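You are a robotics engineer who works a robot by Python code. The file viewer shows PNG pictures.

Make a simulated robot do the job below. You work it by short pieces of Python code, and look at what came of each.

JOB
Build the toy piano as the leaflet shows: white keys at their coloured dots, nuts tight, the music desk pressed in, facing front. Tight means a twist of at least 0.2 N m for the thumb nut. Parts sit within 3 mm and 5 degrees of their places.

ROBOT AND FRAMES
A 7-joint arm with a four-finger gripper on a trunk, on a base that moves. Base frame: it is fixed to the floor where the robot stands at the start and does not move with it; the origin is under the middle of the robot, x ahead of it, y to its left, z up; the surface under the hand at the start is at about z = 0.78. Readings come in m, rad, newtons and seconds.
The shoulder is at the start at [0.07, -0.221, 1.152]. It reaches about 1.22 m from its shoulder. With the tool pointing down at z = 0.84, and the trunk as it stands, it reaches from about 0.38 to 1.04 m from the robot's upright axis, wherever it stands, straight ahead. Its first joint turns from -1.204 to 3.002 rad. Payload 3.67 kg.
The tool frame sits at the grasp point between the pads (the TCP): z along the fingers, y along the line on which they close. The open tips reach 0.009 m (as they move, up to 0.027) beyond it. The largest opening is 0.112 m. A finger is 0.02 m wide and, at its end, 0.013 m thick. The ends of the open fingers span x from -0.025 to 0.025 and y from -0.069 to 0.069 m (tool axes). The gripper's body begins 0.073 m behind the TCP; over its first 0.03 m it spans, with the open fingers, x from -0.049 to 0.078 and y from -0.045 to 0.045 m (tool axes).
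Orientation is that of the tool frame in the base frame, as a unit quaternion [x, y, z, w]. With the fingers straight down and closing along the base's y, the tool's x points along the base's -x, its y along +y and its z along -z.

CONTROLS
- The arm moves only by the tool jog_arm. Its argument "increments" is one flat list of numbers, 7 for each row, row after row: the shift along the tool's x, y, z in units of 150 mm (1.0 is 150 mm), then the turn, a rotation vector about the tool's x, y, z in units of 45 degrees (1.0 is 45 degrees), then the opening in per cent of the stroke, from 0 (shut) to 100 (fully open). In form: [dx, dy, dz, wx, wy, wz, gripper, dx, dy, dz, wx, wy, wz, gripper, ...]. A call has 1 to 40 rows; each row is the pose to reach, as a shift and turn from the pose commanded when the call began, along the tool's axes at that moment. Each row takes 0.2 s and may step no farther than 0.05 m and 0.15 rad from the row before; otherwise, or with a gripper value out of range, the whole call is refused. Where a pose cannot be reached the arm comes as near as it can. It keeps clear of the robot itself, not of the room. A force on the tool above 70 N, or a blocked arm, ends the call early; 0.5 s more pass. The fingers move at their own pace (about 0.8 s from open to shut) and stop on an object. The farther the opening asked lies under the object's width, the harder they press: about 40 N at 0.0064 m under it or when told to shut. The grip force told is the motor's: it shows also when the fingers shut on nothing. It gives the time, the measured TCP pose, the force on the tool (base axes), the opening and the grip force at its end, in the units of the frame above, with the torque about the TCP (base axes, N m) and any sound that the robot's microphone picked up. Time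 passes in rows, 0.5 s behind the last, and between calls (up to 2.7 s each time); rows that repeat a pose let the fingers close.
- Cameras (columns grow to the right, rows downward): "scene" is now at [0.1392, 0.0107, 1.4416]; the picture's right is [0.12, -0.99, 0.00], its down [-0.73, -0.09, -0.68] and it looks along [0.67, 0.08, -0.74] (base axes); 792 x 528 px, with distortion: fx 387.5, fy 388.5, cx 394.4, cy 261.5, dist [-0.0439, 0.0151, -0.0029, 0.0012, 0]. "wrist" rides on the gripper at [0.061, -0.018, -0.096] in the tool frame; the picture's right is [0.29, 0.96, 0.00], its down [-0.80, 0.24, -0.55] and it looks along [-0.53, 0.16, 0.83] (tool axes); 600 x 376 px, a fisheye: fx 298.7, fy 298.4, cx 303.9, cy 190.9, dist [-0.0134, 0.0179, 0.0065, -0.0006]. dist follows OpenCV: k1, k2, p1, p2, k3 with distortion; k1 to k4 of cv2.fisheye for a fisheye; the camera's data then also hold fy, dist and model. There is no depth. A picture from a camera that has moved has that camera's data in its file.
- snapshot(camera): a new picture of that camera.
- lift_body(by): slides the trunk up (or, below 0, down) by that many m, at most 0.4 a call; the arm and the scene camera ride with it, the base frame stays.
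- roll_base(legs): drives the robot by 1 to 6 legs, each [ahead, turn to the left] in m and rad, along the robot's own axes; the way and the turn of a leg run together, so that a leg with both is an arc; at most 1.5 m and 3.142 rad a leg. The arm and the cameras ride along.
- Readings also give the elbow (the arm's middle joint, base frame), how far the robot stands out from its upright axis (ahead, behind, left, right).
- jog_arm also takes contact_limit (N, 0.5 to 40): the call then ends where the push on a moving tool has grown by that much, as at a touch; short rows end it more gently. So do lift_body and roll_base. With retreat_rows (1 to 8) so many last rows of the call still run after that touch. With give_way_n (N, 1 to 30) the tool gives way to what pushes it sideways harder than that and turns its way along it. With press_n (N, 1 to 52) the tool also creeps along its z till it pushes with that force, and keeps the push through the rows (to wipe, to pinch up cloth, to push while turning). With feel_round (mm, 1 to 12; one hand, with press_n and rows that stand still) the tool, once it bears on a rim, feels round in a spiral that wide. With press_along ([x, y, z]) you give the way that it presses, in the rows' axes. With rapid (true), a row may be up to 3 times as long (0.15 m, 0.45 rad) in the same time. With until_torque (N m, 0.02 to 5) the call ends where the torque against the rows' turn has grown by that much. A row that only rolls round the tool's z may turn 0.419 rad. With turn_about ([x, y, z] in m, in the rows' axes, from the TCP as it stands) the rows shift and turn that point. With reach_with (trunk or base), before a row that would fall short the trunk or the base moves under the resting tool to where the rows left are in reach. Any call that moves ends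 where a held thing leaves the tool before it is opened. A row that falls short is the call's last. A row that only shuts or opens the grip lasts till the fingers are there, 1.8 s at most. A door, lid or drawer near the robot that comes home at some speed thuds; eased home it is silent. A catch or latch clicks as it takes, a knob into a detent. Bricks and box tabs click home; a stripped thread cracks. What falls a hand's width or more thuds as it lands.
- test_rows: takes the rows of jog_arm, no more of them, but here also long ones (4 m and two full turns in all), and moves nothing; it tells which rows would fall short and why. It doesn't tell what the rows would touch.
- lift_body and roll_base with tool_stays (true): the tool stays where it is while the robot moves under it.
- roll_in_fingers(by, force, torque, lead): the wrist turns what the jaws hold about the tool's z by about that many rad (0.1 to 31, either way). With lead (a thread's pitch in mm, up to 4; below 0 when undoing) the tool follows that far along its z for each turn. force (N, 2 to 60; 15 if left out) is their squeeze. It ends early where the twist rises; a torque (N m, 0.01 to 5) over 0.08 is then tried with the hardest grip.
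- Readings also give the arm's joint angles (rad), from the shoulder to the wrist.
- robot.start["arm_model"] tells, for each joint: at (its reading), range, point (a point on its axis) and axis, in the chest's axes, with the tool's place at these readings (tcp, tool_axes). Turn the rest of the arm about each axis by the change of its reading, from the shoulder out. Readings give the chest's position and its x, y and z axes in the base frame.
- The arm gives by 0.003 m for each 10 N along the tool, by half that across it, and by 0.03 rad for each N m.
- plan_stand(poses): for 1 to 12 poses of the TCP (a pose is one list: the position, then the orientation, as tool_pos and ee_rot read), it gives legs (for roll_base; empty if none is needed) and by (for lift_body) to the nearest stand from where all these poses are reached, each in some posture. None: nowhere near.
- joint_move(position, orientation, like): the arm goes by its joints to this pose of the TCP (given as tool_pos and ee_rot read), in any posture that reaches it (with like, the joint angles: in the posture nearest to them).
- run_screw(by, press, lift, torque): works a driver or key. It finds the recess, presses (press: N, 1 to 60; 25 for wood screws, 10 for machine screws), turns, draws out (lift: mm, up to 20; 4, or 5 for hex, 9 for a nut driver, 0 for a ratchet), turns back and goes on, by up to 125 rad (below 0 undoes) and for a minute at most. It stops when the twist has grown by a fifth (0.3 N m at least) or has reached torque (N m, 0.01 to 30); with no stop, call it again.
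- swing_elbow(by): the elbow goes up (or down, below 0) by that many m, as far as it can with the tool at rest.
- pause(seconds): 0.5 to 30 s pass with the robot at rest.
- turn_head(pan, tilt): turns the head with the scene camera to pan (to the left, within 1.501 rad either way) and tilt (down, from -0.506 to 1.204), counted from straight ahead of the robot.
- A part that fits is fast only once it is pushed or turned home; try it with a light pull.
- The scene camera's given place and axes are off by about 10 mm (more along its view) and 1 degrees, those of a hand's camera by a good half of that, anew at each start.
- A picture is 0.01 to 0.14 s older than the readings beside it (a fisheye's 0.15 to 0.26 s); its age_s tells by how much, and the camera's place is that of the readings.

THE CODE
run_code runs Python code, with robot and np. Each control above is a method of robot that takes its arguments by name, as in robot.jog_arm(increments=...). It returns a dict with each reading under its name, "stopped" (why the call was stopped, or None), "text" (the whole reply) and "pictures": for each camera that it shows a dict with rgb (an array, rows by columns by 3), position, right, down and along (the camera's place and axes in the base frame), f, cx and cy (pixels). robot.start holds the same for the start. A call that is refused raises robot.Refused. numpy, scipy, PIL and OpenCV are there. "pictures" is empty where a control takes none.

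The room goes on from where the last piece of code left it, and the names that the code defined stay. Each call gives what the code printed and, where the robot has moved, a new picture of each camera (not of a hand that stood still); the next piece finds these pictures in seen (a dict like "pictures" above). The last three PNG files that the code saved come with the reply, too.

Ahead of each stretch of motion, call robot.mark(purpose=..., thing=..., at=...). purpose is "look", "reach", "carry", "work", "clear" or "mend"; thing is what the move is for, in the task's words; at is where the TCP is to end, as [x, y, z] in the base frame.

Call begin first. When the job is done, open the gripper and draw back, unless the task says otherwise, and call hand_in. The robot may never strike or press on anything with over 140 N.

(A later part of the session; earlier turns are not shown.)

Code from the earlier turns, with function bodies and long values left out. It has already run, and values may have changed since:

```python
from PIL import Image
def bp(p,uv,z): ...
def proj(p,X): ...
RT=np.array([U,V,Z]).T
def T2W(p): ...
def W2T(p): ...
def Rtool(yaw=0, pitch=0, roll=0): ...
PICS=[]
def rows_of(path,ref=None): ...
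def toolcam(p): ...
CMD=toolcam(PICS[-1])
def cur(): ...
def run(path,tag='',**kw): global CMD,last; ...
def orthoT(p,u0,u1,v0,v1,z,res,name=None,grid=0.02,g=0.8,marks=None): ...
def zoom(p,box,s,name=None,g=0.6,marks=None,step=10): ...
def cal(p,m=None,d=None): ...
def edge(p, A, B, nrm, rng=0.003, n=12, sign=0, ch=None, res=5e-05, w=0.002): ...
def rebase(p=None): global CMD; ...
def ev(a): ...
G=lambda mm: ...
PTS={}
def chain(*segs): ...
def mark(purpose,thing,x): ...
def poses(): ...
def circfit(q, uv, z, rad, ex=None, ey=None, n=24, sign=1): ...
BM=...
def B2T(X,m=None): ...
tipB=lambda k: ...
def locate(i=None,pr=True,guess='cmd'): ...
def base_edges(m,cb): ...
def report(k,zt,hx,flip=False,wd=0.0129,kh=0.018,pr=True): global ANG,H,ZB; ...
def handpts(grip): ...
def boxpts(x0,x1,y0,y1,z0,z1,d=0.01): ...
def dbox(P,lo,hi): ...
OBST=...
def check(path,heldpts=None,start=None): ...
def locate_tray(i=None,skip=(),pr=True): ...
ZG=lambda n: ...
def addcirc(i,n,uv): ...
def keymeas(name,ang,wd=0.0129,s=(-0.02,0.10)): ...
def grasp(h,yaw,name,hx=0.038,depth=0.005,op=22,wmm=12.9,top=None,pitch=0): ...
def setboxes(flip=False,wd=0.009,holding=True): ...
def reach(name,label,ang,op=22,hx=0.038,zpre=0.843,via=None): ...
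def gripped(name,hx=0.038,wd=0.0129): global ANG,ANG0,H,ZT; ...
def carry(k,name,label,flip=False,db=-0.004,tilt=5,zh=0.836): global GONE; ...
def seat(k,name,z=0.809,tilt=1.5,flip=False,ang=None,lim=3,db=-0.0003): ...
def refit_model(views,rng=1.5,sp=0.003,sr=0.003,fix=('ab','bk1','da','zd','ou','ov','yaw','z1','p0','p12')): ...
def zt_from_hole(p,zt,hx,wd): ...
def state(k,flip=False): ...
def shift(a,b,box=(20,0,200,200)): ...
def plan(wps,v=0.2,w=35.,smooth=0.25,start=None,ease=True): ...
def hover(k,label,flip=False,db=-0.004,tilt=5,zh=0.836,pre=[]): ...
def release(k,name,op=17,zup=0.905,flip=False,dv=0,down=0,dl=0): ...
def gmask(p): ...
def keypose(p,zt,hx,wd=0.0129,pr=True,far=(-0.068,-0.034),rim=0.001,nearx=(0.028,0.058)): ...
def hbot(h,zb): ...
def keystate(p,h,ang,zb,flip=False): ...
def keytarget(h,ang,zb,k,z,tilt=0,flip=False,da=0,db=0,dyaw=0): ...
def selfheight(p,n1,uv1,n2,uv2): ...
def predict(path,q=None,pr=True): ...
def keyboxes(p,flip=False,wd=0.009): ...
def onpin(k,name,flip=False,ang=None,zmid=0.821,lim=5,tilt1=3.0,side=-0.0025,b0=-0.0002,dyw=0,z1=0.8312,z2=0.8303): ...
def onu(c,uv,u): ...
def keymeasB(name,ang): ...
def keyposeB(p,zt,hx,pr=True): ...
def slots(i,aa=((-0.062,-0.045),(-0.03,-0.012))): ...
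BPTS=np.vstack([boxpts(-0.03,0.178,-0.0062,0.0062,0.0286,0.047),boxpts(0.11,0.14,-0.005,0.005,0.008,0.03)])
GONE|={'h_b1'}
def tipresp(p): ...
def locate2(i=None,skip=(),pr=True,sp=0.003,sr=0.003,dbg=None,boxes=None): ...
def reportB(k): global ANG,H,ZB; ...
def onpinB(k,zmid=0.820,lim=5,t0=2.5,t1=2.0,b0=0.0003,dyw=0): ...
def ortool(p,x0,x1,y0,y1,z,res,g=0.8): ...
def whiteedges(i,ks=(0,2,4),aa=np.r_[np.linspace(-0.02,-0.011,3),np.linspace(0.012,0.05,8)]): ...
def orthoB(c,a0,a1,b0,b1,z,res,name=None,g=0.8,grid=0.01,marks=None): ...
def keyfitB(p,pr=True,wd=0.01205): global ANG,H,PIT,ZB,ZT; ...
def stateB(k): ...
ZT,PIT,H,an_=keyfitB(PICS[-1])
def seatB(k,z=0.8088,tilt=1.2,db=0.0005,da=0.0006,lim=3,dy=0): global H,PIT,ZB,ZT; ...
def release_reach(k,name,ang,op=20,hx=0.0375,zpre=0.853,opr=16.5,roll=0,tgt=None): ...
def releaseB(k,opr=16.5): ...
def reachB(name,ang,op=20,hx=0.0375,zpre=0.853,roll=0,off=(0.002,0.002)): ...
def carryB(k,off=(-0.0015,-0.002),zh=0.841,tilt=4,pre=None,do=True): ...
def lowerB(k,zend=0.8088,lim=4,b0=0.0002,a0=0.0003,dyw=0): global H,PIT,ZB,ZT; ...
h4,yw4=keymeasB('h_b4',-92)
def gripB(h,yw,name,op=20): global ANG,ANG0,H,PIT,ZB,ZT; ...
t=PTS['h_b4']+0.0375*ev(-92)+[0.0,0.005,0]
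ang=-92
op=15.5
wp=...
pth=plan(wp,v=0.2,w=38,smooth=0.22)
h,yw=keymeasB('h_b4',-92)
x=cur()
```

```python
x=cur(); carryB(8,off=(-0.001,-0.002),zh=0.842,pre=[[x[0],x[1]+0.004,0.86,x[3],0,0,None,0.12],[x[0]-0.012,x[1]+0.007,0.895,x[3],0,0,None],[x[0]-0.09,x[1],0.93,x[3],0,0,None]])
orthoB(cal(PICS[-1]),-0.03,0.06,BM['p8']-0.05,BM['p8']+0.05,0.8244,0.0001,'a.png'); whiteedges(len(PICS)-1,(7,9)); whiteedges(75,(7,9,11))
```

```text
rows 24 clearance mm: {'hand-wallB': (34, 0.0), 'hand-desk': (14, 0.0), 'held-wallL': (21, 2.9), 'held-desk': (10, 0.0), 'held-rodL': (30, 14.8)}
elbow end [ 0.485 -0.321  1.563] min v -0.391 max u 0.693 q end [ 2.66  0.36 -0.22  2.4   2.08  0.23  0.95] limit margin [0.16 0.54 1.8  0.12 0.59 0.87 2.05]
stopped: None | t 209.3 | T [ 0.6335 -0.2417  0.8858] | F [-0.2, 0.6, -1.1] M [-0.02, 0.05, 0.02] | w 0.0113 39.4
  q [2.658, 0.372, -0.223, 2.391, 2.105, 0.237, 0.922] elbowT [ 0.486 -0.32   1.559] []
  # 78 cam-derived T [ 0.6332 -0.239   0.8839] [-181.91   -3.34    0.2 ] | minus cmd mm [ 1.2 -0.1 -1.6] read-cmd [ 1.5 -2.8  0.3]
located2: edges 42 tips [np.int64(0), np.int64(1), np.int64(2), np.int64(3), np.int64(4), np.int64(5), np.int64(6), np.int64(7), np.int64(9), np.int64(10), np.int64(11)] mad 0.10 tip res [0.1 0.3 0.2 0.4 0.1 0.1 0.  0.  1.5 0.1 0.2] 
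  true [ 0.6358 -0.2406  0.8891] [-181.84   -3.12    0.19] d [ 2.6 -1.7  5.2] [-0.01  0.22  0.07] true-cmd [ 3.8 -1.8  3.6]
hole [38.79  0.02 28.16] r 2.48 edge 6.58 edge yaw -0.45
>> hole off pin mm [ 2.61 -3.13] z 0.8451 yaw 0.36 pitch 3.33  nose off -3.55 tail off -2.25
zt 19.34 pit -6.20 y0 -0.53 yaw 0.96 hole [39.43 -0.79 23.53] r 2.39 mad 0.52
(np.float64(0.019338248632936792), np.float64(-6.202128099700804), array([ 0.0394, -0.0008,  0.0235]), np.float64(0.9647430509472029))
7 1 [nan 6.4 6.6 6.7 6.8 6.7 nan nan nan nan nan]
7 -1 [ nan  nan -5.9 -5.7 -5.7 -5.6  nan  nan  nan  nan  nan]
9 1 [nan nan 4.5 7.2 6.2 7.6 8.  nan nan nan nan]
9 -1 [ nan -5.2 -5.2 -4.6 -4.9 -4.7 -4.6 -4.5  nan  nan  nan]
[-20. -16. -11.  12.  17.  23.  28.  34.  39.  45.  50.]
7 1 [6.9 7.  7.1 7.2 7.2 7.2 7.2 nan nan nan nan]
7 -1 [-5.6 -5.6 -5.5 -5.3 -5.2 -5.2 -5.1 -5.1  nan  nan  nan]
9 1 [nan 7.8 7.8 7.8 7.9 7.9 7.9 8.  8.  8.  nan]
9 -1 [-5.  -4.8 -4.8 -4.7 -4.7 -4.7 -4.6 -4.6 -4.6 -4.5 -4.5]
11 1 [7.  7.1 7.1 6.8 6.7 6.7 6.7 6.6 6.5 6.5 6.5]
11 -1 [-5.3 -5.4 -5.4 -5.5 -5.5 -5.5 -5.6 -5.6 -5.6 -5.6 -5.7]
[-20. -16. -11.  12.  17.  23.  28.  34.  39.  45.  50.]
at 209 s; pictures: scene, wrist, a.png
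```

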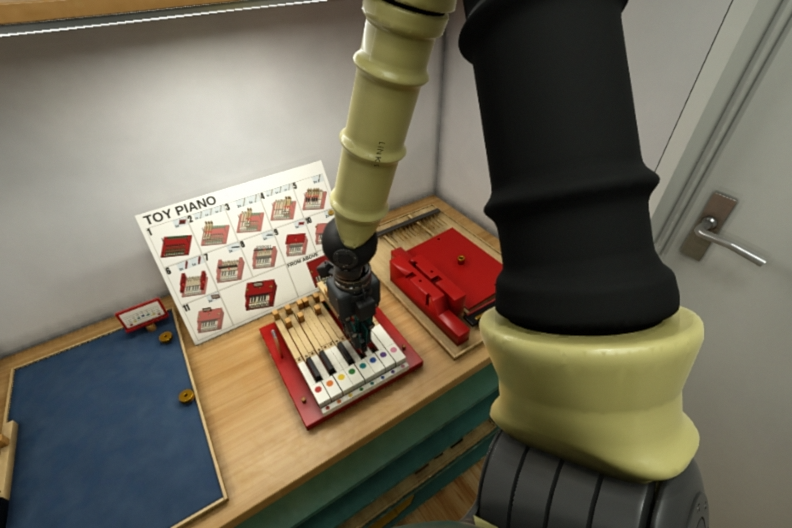

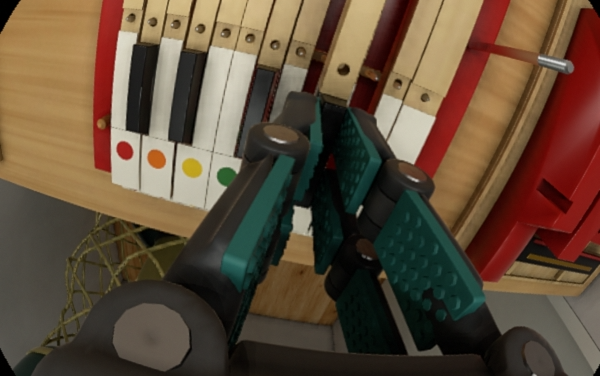

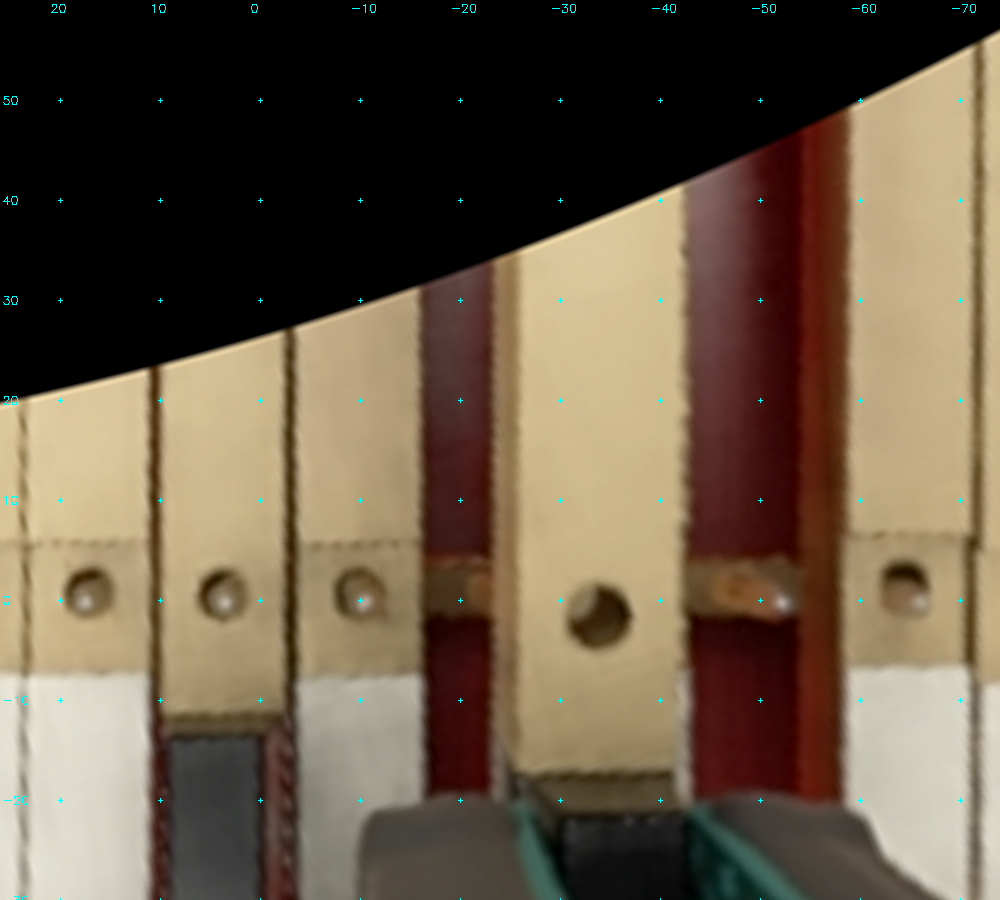

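```python
lowerB(8,b0=0.0009,a0=0.0000,dyw=0.15,zend=0.8085)
```

```text
stopped: stopped in row 13: the force on the tool changed by as much as was asked; the commanded pose now lies on the row's line, as far along as the tool got | t 212.4 | T [ 0.6339 -0.2383  0.8533] | F [-0.2, -0.1, 0.1] M [-0.01, 0.04, 0.01] | w 0.0113 39.6
  q [2.571, 0.358, -0.215, 2.368, 2.091, 0.19, 0.953] elbowT [ 0.521 -0.307  1.541] []
time_s: 212.4
tool_pos: [0.6755, -0.0484, 0.8533]
ee_rot: [0.992, 0.124, 0.017, -0.004]
force: [-0.2, -0.1, 0.1]
moment: [-0.01, 0.04, 0.01]
gripper_width: 0.0113
gripper_force: 39.6
joint angles: [2.571, 0.358, -0.215, 2.368, 2.091, 0.19, 0.953]
elbow: [0.5869, -0.1463, 1.5408]
joints allow a turn about the tool's z of: [2.793, -4.189]
trunk travel left (down, up): [-0.599, 0.241]
robot x, y, heading: [0.0612, 0.018, 0.54]
stands out: [0.576, 0.28, 0.3, 0.491]
chest position: [0.0627, 0.0174, 1.1518]
chest axes: [[0.856, 0.5169, -0.0002], [-0.5169, 0.856, 0.0003], [0.0003, -0.0001, 1.0]]
head pan, tilt: [-0.852, 0.7]
stopped in row 13: the force on the tool changed by as much as was asked; the commanded pose now lies on the row's line, as far along as the tool got
  # 79 cam-derived T [ 0.6328 -0.2368  0.853 ] [-182.29   -1.9     0.23] | minus cmd mm [0. 0. 0.] read-cmd [ 1.1 -1.4  0.3]
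located2: edges 40 tips [np.int64(0), np.int64(1), np.int64(2), np.int64(3), np.int64(4), np.int64(5), np.int64(6), np.int64(7), np.int64(9), np.int64(10), np.int64(11), np.int64(12)] mad 0.10 tip res [0.1 0.2 0.2 0.4 0.1 0.1 0.1 0.1 0.5 0.2 0.4 0.4] 
  true [ 0.6356 -0.2373  0.8527] [-182.25   -1.87    0.26] d [ 2.8 -0.5 -0.3] [0.03 0.03 0.04] true-cmd [ 2.8 -0.5 -0.3]
zt 30.79 pit 0.44 y0 0.30 yaw 0.07 hole [38.3   0.42 30.49] r 2.58 mad 0.48
(np.float64(0.030792684482536085), np.float64(0.44428057832675544), array([0.0383, 0.0004, 0.0305]), np.float64(0.07359838176958987))
hole [38.61  0.02 28.16] r 2.53 edge 5.75 edge yaw 0.32
>> hole bottom off pin mm [ 1.15 -0.04] top [ 0.5  -0.12] z 0.8078 yaw -0.05 pitch 2.08 tail z 0.8122 nose z 0.8054
[-0.2202 -0.0391  0.1   ] [0.0018 0.0412 0.01  ]
at 212 s; pictures: scene, wrist, a.png
```

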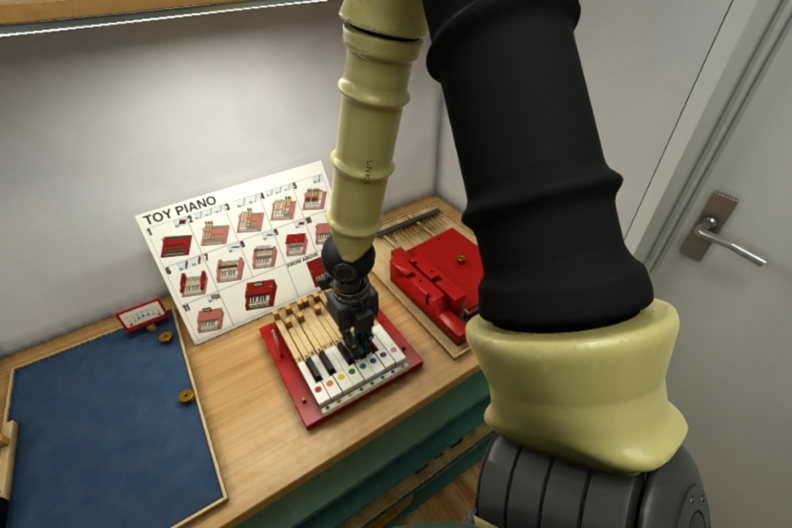

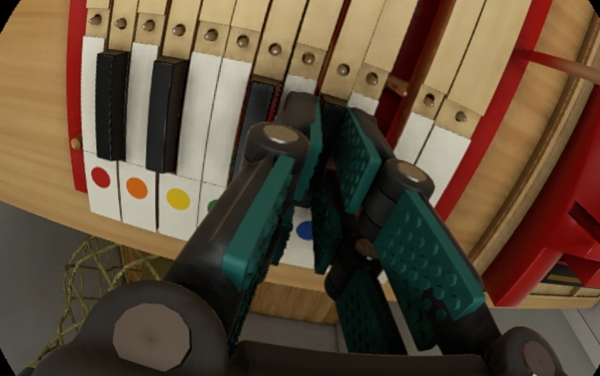

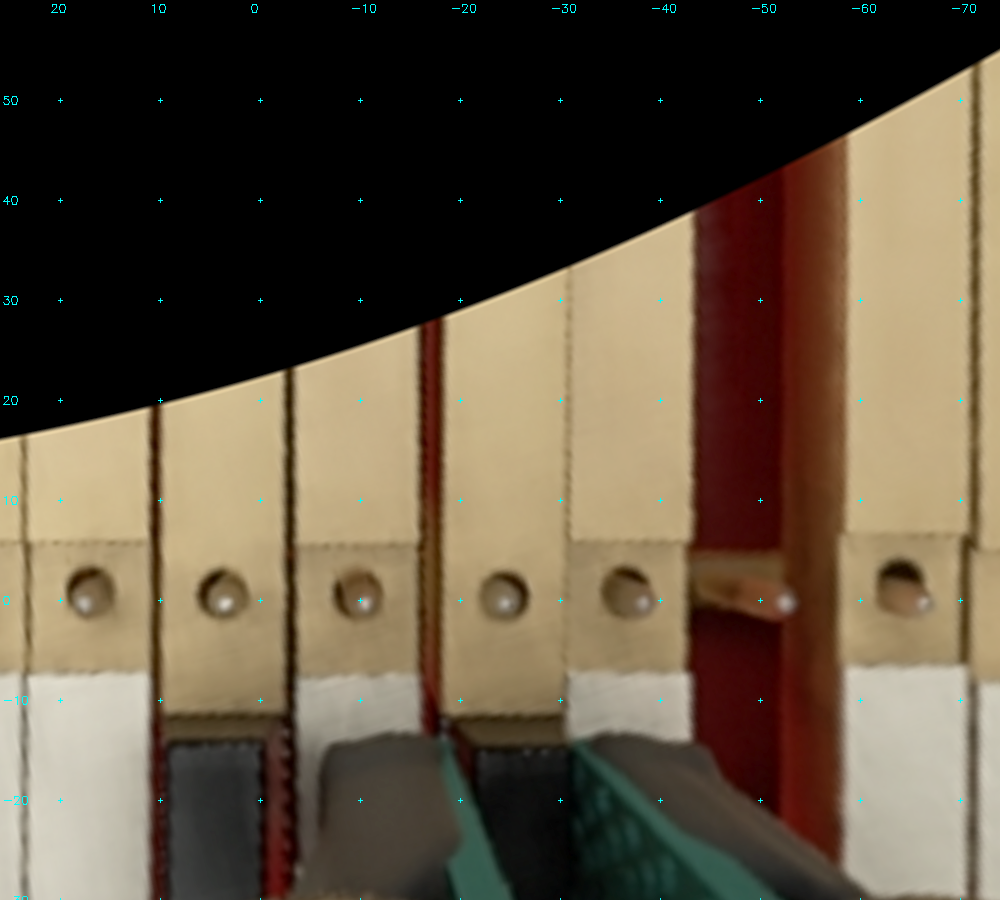

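```python
releaseB(8,15.5)
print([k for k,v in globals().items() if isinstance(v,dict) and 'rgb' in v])
rebase(); x=cur()
wp=[[x[0]+0.003,x[1]+0.012,0.93,x[3],0,0,G(18)],[0.66,0.0,0.94,-182,0,4,G(19)],[0.695,0.30,0.915,-182,0,13,G(19)],[0.698,0.34,0.885,-182,0,14,G(19),0.1]]
pth=plan(wp,v=0.2,w=38,smooth=0.22); check(pth); El,Q=predict(pth); print(Q.round(2)); print(robot.test_rows(increments=rows_of(pth,CMD))['text'])
```

```text
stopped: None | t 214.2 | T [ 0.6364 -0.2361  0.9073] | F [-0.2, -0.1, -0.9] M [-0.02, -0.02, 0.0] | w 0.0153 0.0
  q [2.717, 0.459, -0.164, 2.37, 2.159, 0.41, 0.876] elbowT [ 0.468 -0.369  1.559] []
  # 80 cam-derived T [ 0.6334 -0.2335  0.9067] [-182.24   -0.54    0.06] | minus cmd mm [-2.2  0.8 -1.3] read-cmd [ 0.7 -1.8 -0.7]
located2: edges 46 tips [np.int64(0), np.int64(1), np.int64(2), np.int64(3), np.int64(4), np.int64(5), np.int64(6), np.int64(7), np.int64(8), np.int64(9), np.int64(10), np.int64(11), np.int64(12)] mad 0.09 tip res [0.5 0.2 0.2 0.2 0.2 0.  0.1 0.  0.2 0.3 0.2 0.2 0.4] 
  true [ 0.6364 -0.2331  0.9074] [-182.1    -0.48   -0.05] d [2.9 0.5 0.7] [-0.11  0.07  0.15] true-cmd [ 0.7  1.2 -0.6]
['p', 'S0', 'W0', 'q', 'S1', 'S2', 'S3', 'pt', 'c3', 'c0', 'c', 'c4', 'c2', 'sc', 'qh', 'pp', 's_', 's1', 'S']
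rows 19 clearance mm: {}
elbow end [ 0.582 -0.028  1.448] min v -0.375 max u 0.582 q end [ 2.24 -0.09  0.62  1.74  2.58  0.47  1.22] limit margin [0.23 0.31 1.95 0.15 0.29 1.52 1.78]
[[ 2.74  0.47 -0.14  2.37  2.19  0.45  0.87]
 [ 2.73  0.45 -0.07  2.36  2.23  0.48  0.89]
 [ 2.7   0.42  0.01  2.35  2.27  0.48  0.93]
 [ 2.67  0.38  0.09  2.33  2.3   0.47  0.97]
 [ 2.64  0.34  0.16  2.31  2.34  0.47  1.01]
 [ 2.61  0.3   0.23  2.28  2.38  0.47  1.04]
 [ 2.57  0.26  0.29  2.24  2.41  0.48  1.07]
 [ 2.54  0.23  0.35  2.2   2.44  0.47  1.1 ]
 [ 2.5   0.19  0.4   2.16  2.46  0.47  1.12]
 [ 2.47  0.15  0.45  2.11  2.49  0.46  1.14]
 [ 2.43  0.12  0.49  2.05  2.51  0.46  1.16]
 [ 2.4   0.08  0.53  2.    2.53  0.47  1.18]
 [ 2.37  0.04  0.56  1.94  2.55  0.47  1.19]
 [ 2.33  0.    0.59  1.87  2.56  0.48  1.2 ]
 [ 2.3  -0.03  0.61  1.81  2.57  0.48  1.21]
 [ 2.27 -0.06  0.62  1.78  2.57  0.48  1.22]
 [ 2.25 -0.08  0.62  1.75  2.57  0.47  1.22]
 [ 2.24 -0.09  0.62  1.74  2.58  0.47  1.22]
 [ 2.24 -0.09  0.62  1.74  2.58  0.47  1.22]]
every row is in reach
at 214 s; pictures: scene, wrist, a.png, b.png
```

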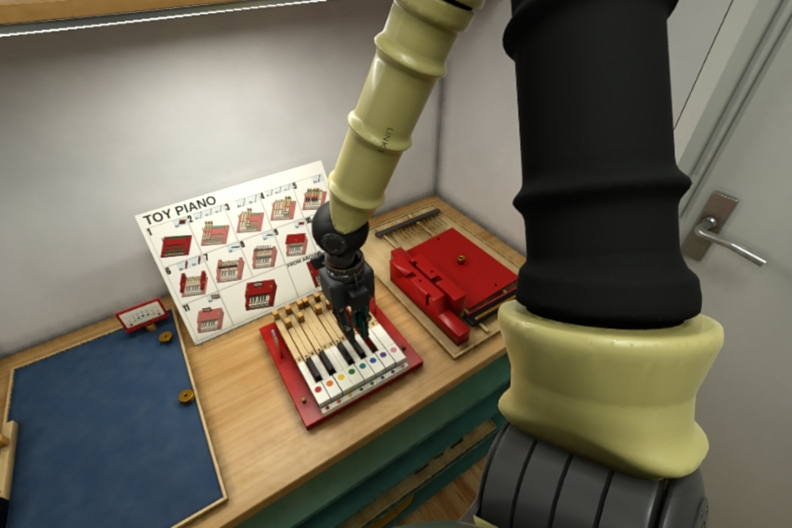

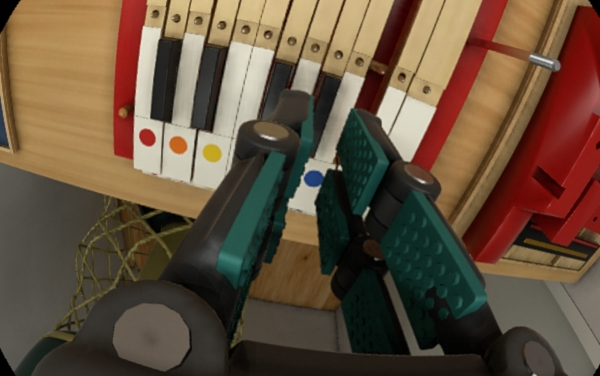

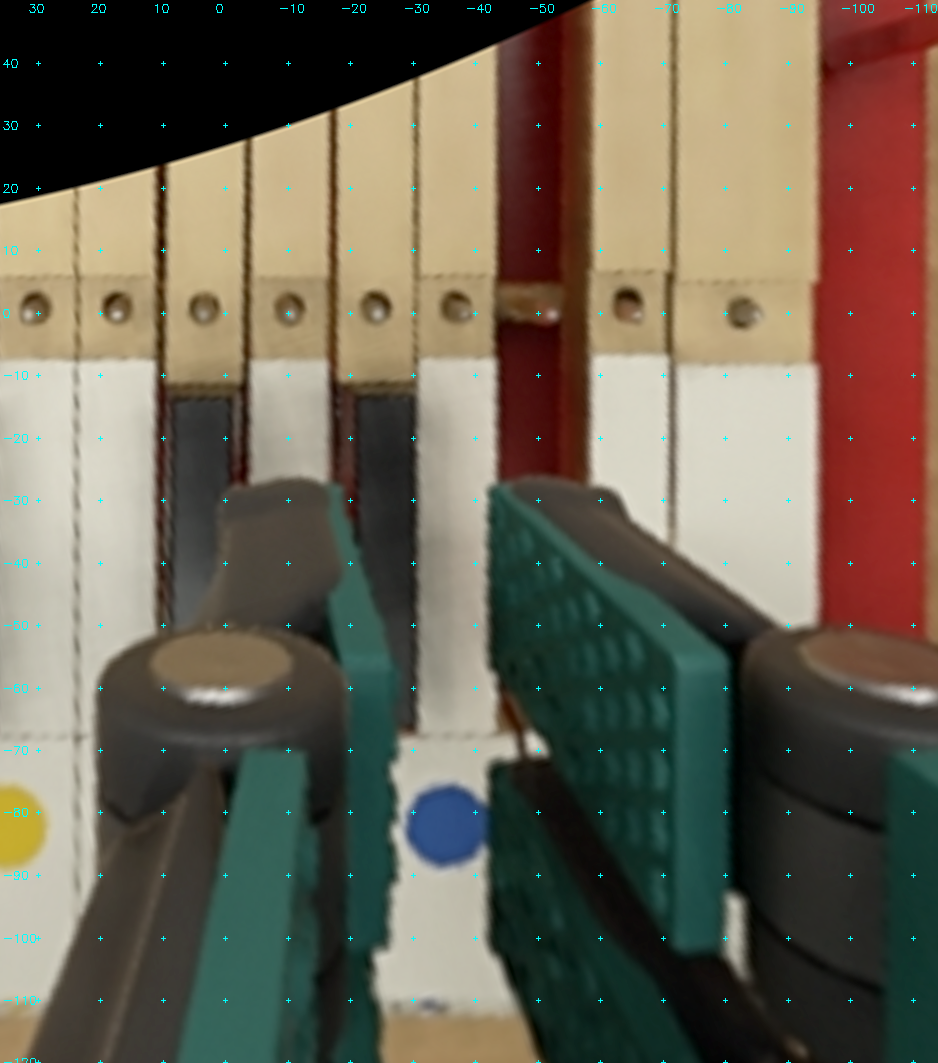

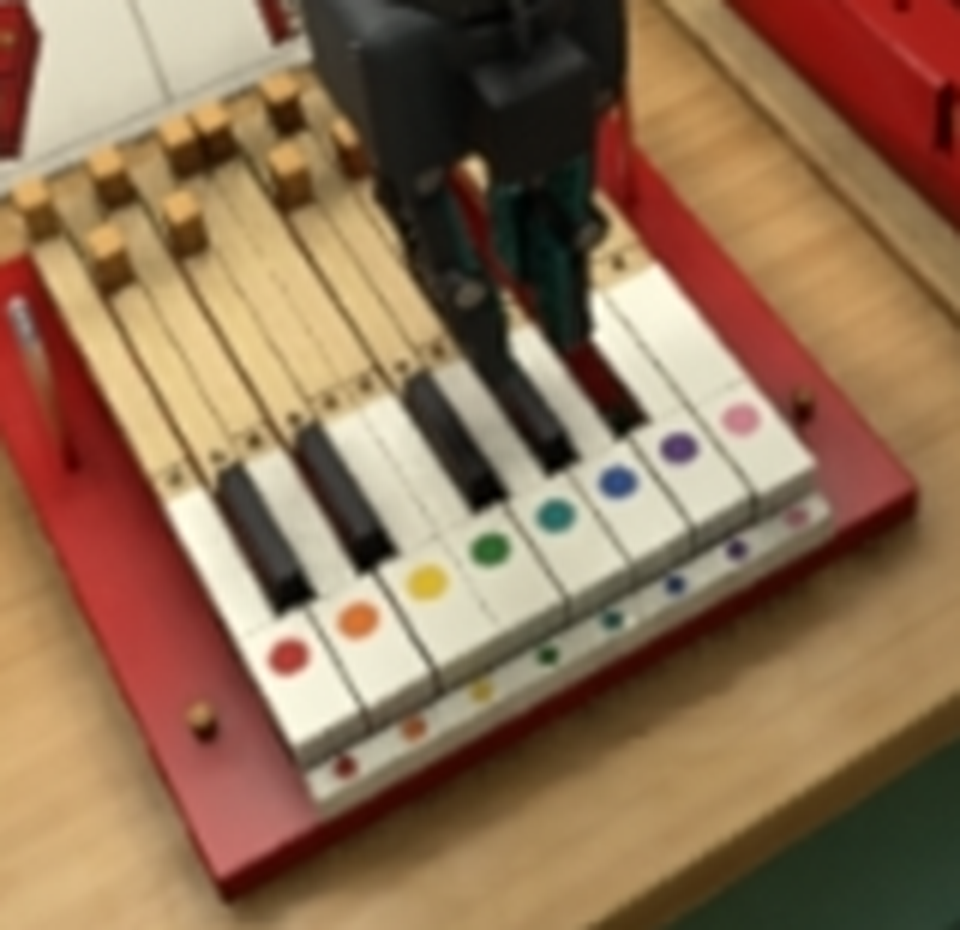

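```python
wp=[[x[0]+0.003,x[1]+0.012,0.93,x[3],0,0,G(19)],[0.66,0.0,0.94,-182,0,3,G(19)],[0.695,0.30,0.905,-182,0,10,G(19)],[0.698,0.352,0.868,-182,0,11,G(19),0.1]]
pth=plan(wp,v=0.2,w=38,smooth=0.22); check(pth); mark('reach','black key',pth[-1]); run(pth,'b5 pre')
c=cal(PICS[-1]); zoom(PICS[-1],(0,0,600,376),2.5,'a.png',0.7,None,0); orthoT(c,0.48,0.82,0.28,0.52,0.78,0.0003,'b.png',0.02); orthoT(c,0.65,0.79,0.33,0.43,0.8022,0.00012,'c.png',0.01);
```

```text
rows 20 clearance mm: {'hand-wallL': (29, 20.0)}
stopped: None | t 218.7 | T [0.6962 0.3513 0.8675] | F [-0.1, 0.6, -0.4] M [-0.03, 0.02, 0.03] | w 0.0183 0.2
  q [2.182, -0.094, 0.66, 1.688, 2.454, 0.55, 1.33] elbowT [ 0.597 -0.02   1.427] []
  # 81 cam-derived T [0.6948 0.3526 0.8668] [-182.1     0.19   10.89] | minus cmd mm [-3.2  0.6 -1.2] read-cmd [-1.8 -0.7 -0.5]
at 219 s; pictures: scene, wrist, a.png, b.png, c.png
```

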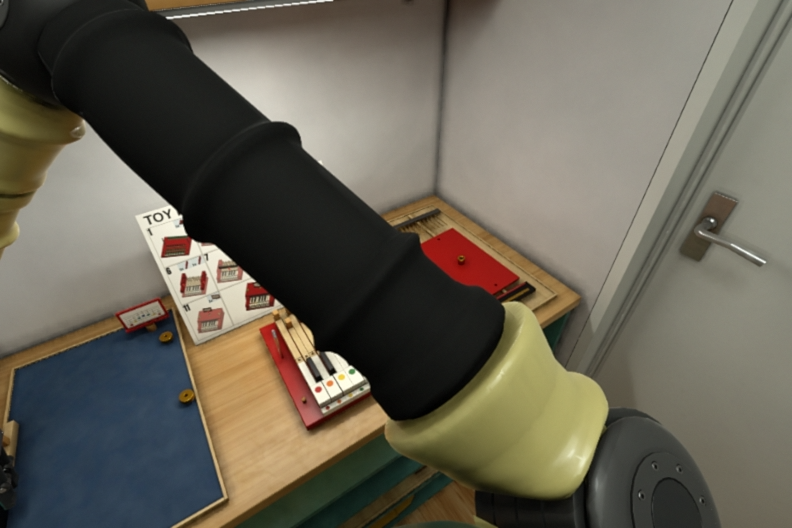

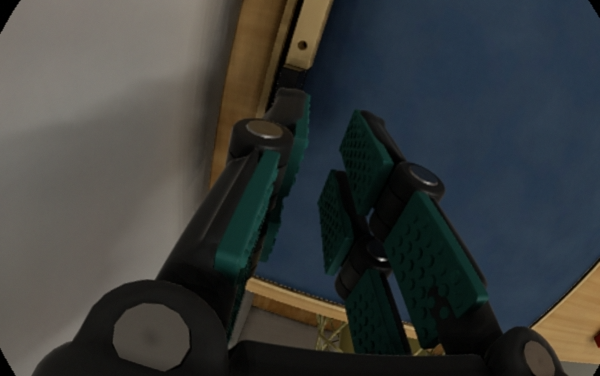

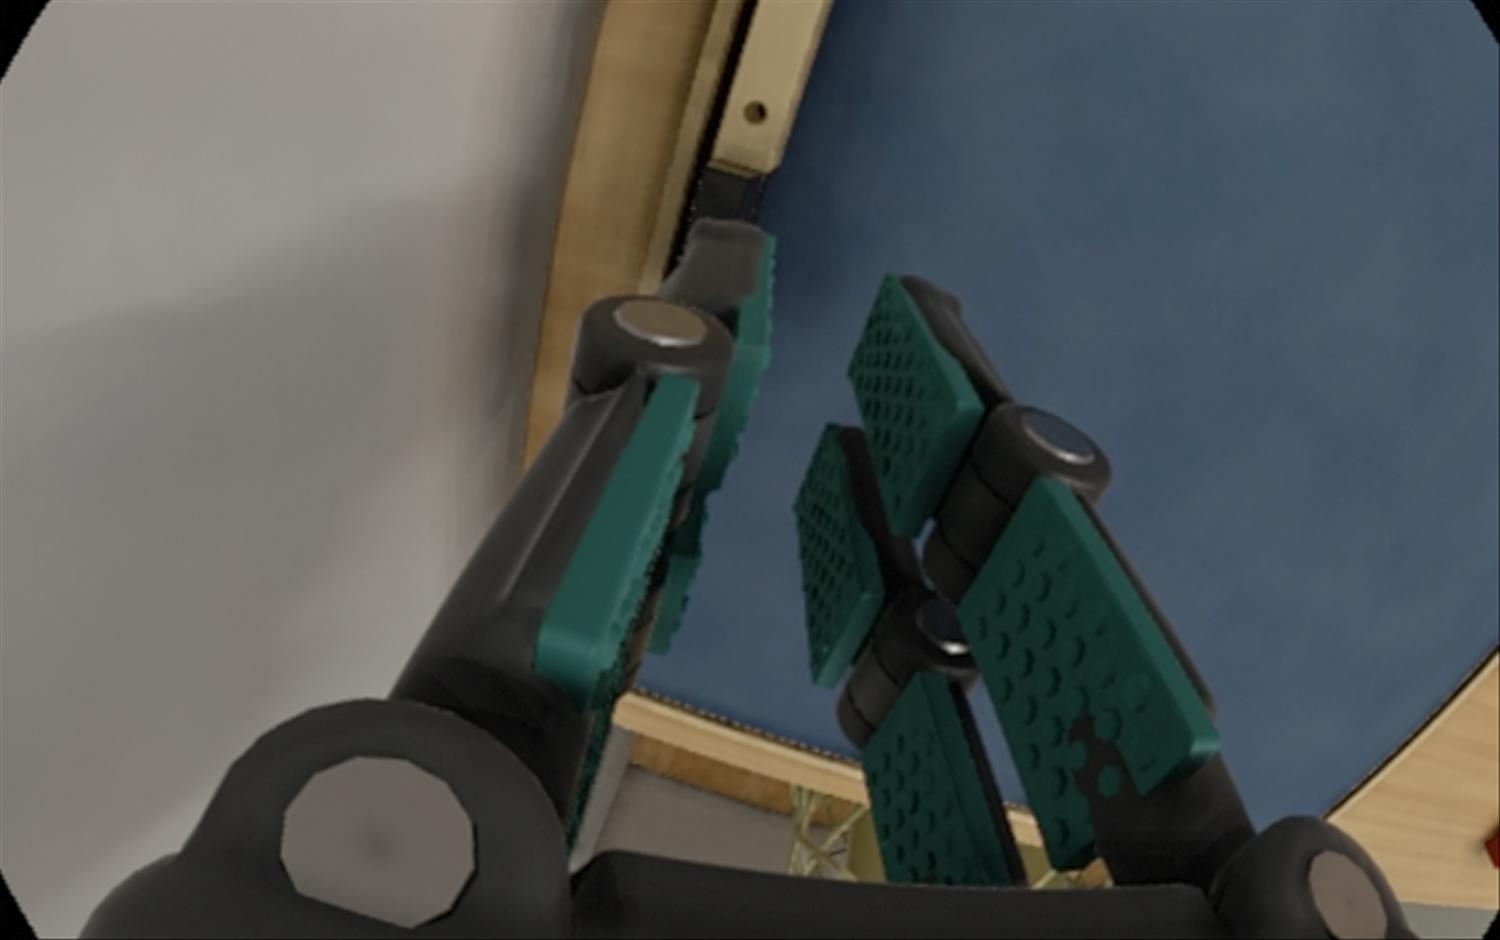

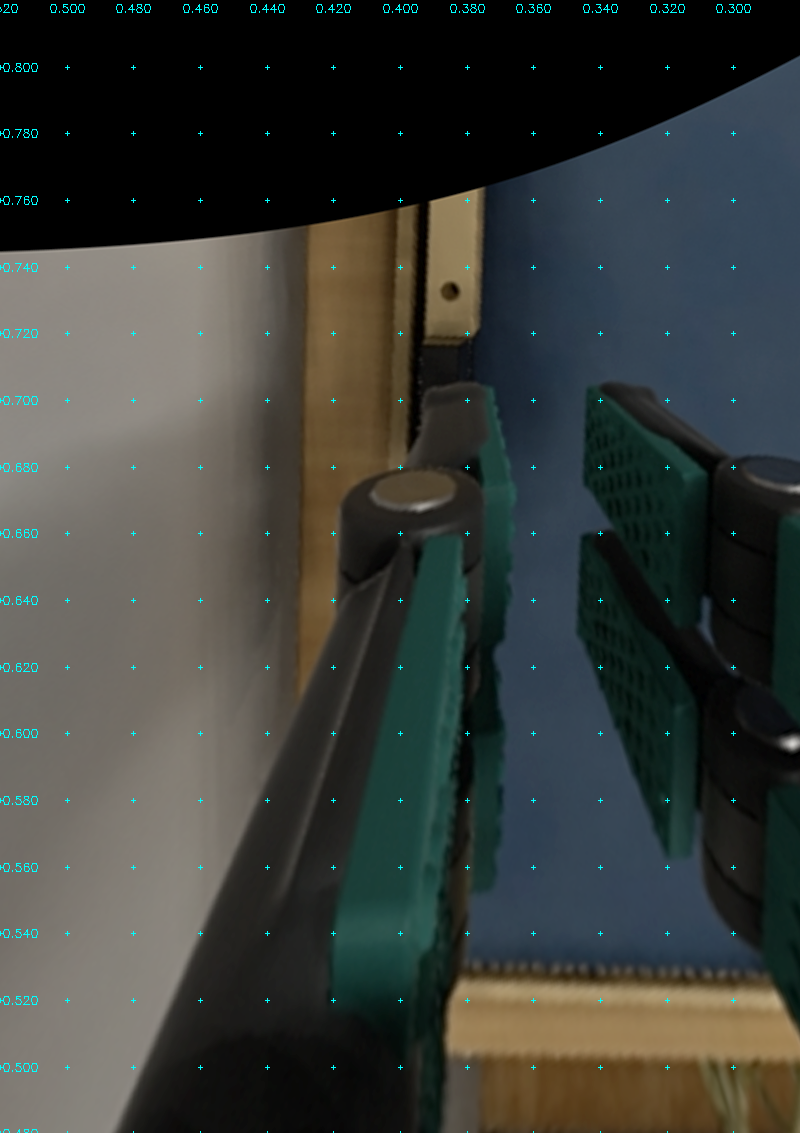

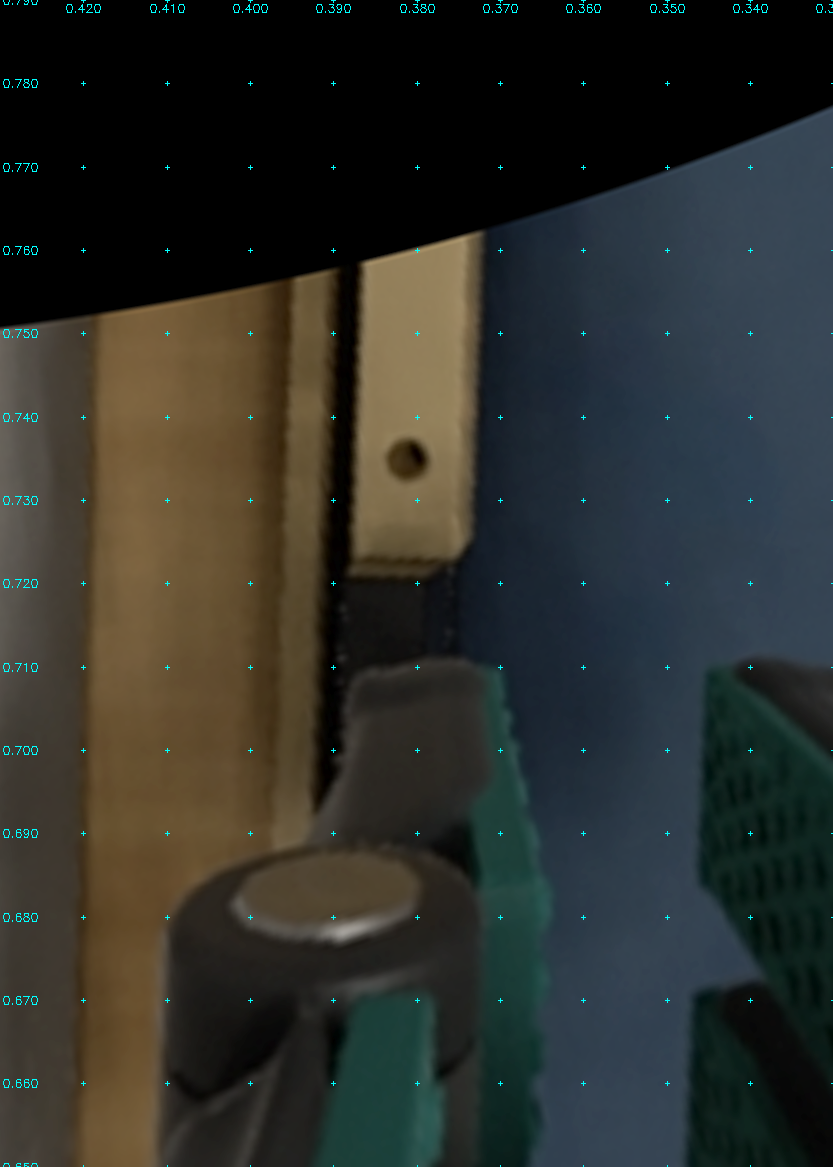

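```python
c=cal(PICS[-1]); cc,r,e=circfit(c,proj(c,T2W([0.735,0.3812,0.8022]))[0],0.8022,0.0024); h=W2T(cc); print(h,r)
P,S_=edge(c,[0.726,0.3878,0.8022],[0.755,0.3868,0.8022],[0,1,0],0.0012,12,-1); f_=np.polyfit(P[:,0]-h[0],P[:,1]-h[1],1); print(np.degrees(f_[0]),f_[1])
P,S_=edge(c,[0.62,0.43,0.78],[0.745,0.428,0.78],[0,1,0],0.003,12,0,ch=(1,0,-1)); print(P[:,:2].round(4))
OBST['wallL']=lambda P:0.429-0.025*(P[:,0]-0.70)-P[:,1]
yw=-180+np.degrees(f_[0]); rl=6.0
rebase(); R=RT.T@Rtool(yw,0,rl); g=h+[0,0,0.0002]-R@np.array([0.0375,0,0.0290]); print(g)
pth=chain(([[g[0],g[1]-0.003,g[2]+0.024,yw,0,rl+1,G(19)],[g[0],g[1]-0.0012,g[2]+0.012,yw,0,rl,G(19),0.04],[g[0],g[1],g[2],yw,0,rl,G(19),0.04]],dict(v=0.06,smooth=0.12)))
check(pth); predict(pth); print(pth.round(4))
```

```text
[0.7349 0.3812 0.8022] 0.002429345363558115
-2.017510538557505 0.006121028943258394
[[0.62   0.4307]
 [0.6314 0.4307]
 [0.6427 0.4303]
 [0.6541 0.4301]
 [0.6655 0.4299]
 [0.6768 0.4294]
 [0.6882 0.4294]
 [0.6995 0.4293]
 [0.7109 0.4289]
 [0.7223 0.4285]
 [0.7336 0.4283]
 [0.745  0.428 ]]
[0.6973 0.3795 0.8312]
rows 8 clearance mm: {'hand-wallL': (10, 8.0)}
elbow end [0.593 0.028 1.391] min v -0.011 max u 0.595 q end [ 2.12 -0.18  0.64  1.57  2.47  0.63  1.34] limit margin [0.79 0.22 1.9  0.85 0.39 1.36 1.66]
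[[   0.6954    0.3579    0.8642 -182.0785    0.1439   10.0201   16.934 ]
 [   0.6963    0.3672    0.8598 -182.0481    0.0722    8.5165   16.934 ]
 [   0.6972    0.3756    0.855  -182.0208    0.0078    7.1068   16.934 ]
 [   0.6973    0.3775    0.8485 -182.0175    0.        6.4378   16.934 ]
 [   0.6973    0.3785    0.8417 -182.0175    0.        6.0145   16.934 ]
 [   0.6973    0.3792    0.8348 -182.0175    0.        6.       16.934 ]
 [   0.6973    0.3795    0.8315 -182.0175    0.        6.       16.934 ]
 [   0.6973    0.3795    0.8312 -182.0175    0.        6.       16.934 ]]
at 219 s; pictures: none, as the robot has not moved
```

```python
e=pth[-1].copy(); e[6]=G(2); pth2=np.vstack([pth,e,e]); mark('reach','black key',pth2[-1]); run(pth2,'b5 grip',contact_limit=8); GONE.add('h_b5')
a=ortool(PICS[77],-0.06,0.07,-0.025,0.025,0.0283,0.0001,0.6); b=ortool(PICS[-1],-0.06,0.07,-0.025,0.025,0.0283,0.0001,0.6); Image.fromarray(np.hstack([a,b])).save('a.png')
```

```text
stopped: None | t 221.7 | T [0.6982 0.3781 0.8326] | F [-0.1, -0.3, 0.2] M [0.0, -0.03, 0.02] | w 0.0111 39.4
  q [2.101, -0.162, 0.672, 1.576, 2.403, 0.653, 1.381] elbowT [0.602 0.019 1.385] ['mean force: [0.09, 0.18, -0.14]']
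  # 82 cam-derived T [0.6996 0.3807 0.8306] [-182.07   -0.15    5.87] | minus cmd mm [ 2.3  1.2 -0.6] read-cmd [ 0.9 -1.5  1.4]
at 222 s; pictures: scene, wrist, a.png
```

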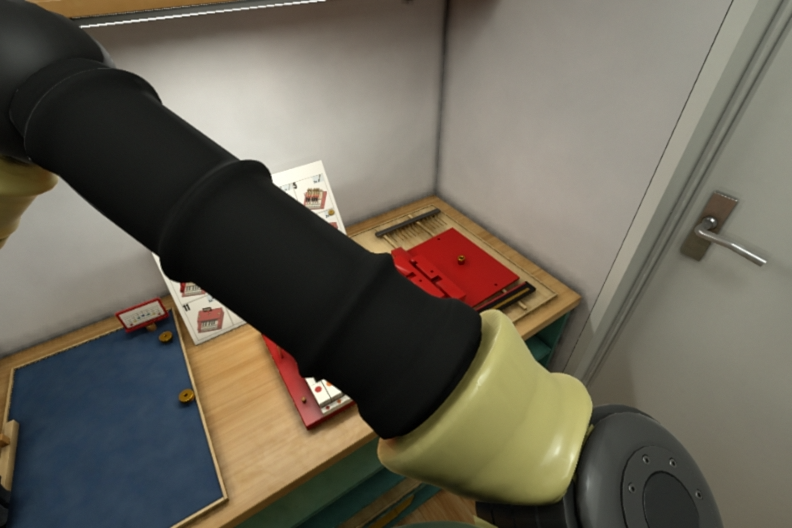

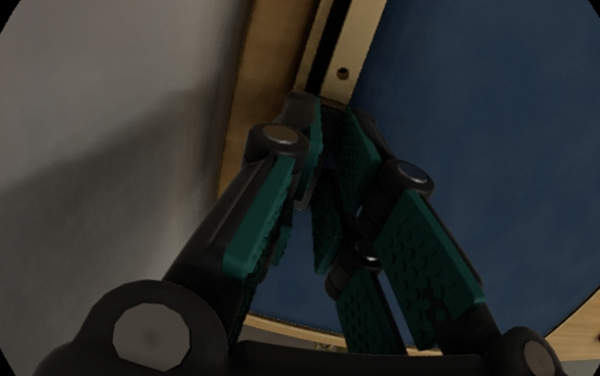

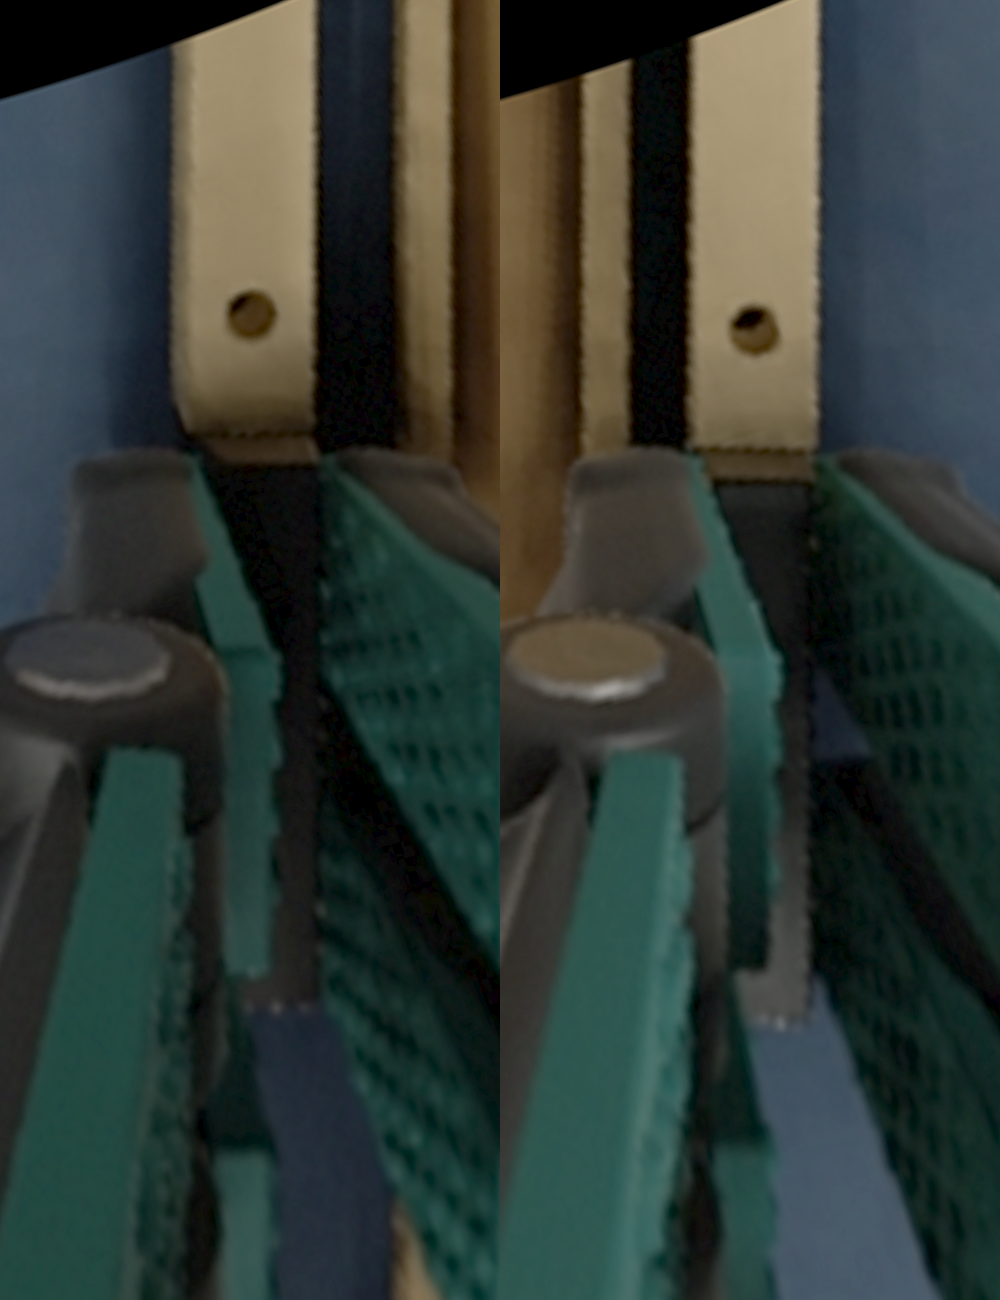

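```python
RL=5.7
def hbot(h,zb):
    s_=np.sin(np.radians(PIT)); return np.array([h[0]+0.017*s_,h[1]+0.018*np.sin(np.radians(RL)),zb-h[0]*s_])
def keytarget(h,ang,zb,k,z,tilt=0,flip=False,da=0,db=0,dyaw=0):
    yaw=np.degrees(BM['yaw'])+ang+dyaw+(-180 if flip else 0); pit=(-tilt if flip else tilt)+PIT
    R=Rtool(yaw,pit,RL); t=T2W(B2T([da,BM['p%d'%k]+db,z]))-R@hbot(h,zb)
    return list(W2T(t))+[yaw,pit,RL]
p=PICS[-1]; p['d']=np.zeros(6); p['d'][:3]=CMD[0]-toolcam(p)[0]
ZT=0.0286; PIT=-0.15; H,ANG=keyposeB(p,ZT,0.037); ZB=ZT+0.018
rebase(); x=cur(); tg=keytarget(H,ANG,ZB,10,0.842,tilt=4,flip=True,da=-0.001,db=-0.001); print(tg)
wp=[[x[0],x[1]-0.003,0.855,x[3],0,RL+1,None,0.1],[x[0]-0.005,0.33,0.91,x[3],0,RL,None],[0.665,0.08,0.96,x[3],0,RL,None],[0.64,-0.15,0.96,tg[3],-1,RL,None],[tg[0],tg[1],0.94,tg[3],0.5*tg[4],RL,None],tg+[None,0.09]]
pth=plan(wp,v=0.2,w=38); check(pth,BPTS); El,Q=predict(pth); print(Q[-8:].round(2)); print(robot.test_rows(increments=rows_of(pth,CMD))['text'])
```

```text
hole [36.89  0.46 28.7 ] r 2.53 edge 6.77 edge yaw 0.22
[np.float64(0.6322716725556825), np.float64(-0.2678304315015746), np.float64(0.8859005029436994), np.float64(-182.20255768306518), -4.15, 5.7]
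rows 24 clearance mm: {'hand-wallL': (10, 0.0), 'held-wallL': (38, 0.0), 'held-rodL': (28, 14.8)}
elbow end [ 0.43  -0.506  1.495] min v -0.527 max u 0.600 q end [ 2.81  0.75 -0.22  2.38  1.8   0.49  1.04] limit margin [0.04 0.25 1.87 0.13 0.44 1.32 1.62]
[[ 2.81  0.68  0.02  2.37  2.06  0.64  1.02]
 [ 2.87  0.73 -0.08  2.38  2.03  0.65  0.97]
 [ 2.93  0.77 -0.17  2.37  1.99  0.65  0.91]
 [ 2.92  0.78 -0.21  2.37  1.95  0.62  0.92]
 [ 2.87  0.77 -0.22  2.38  1.89  0.56  0.96]
 [ 2.83  0.75 -0.22  2.38  1.83  0.51  1.01]
 [ 2.81  0.75 -0.22  2.38  1.81  0.49  1.03]
 [ 2.81  0.75 -0.22  2.38  1.8   0.49  1.04]]
every row is in reach
at 222 s; pictures: scene, wrist
```

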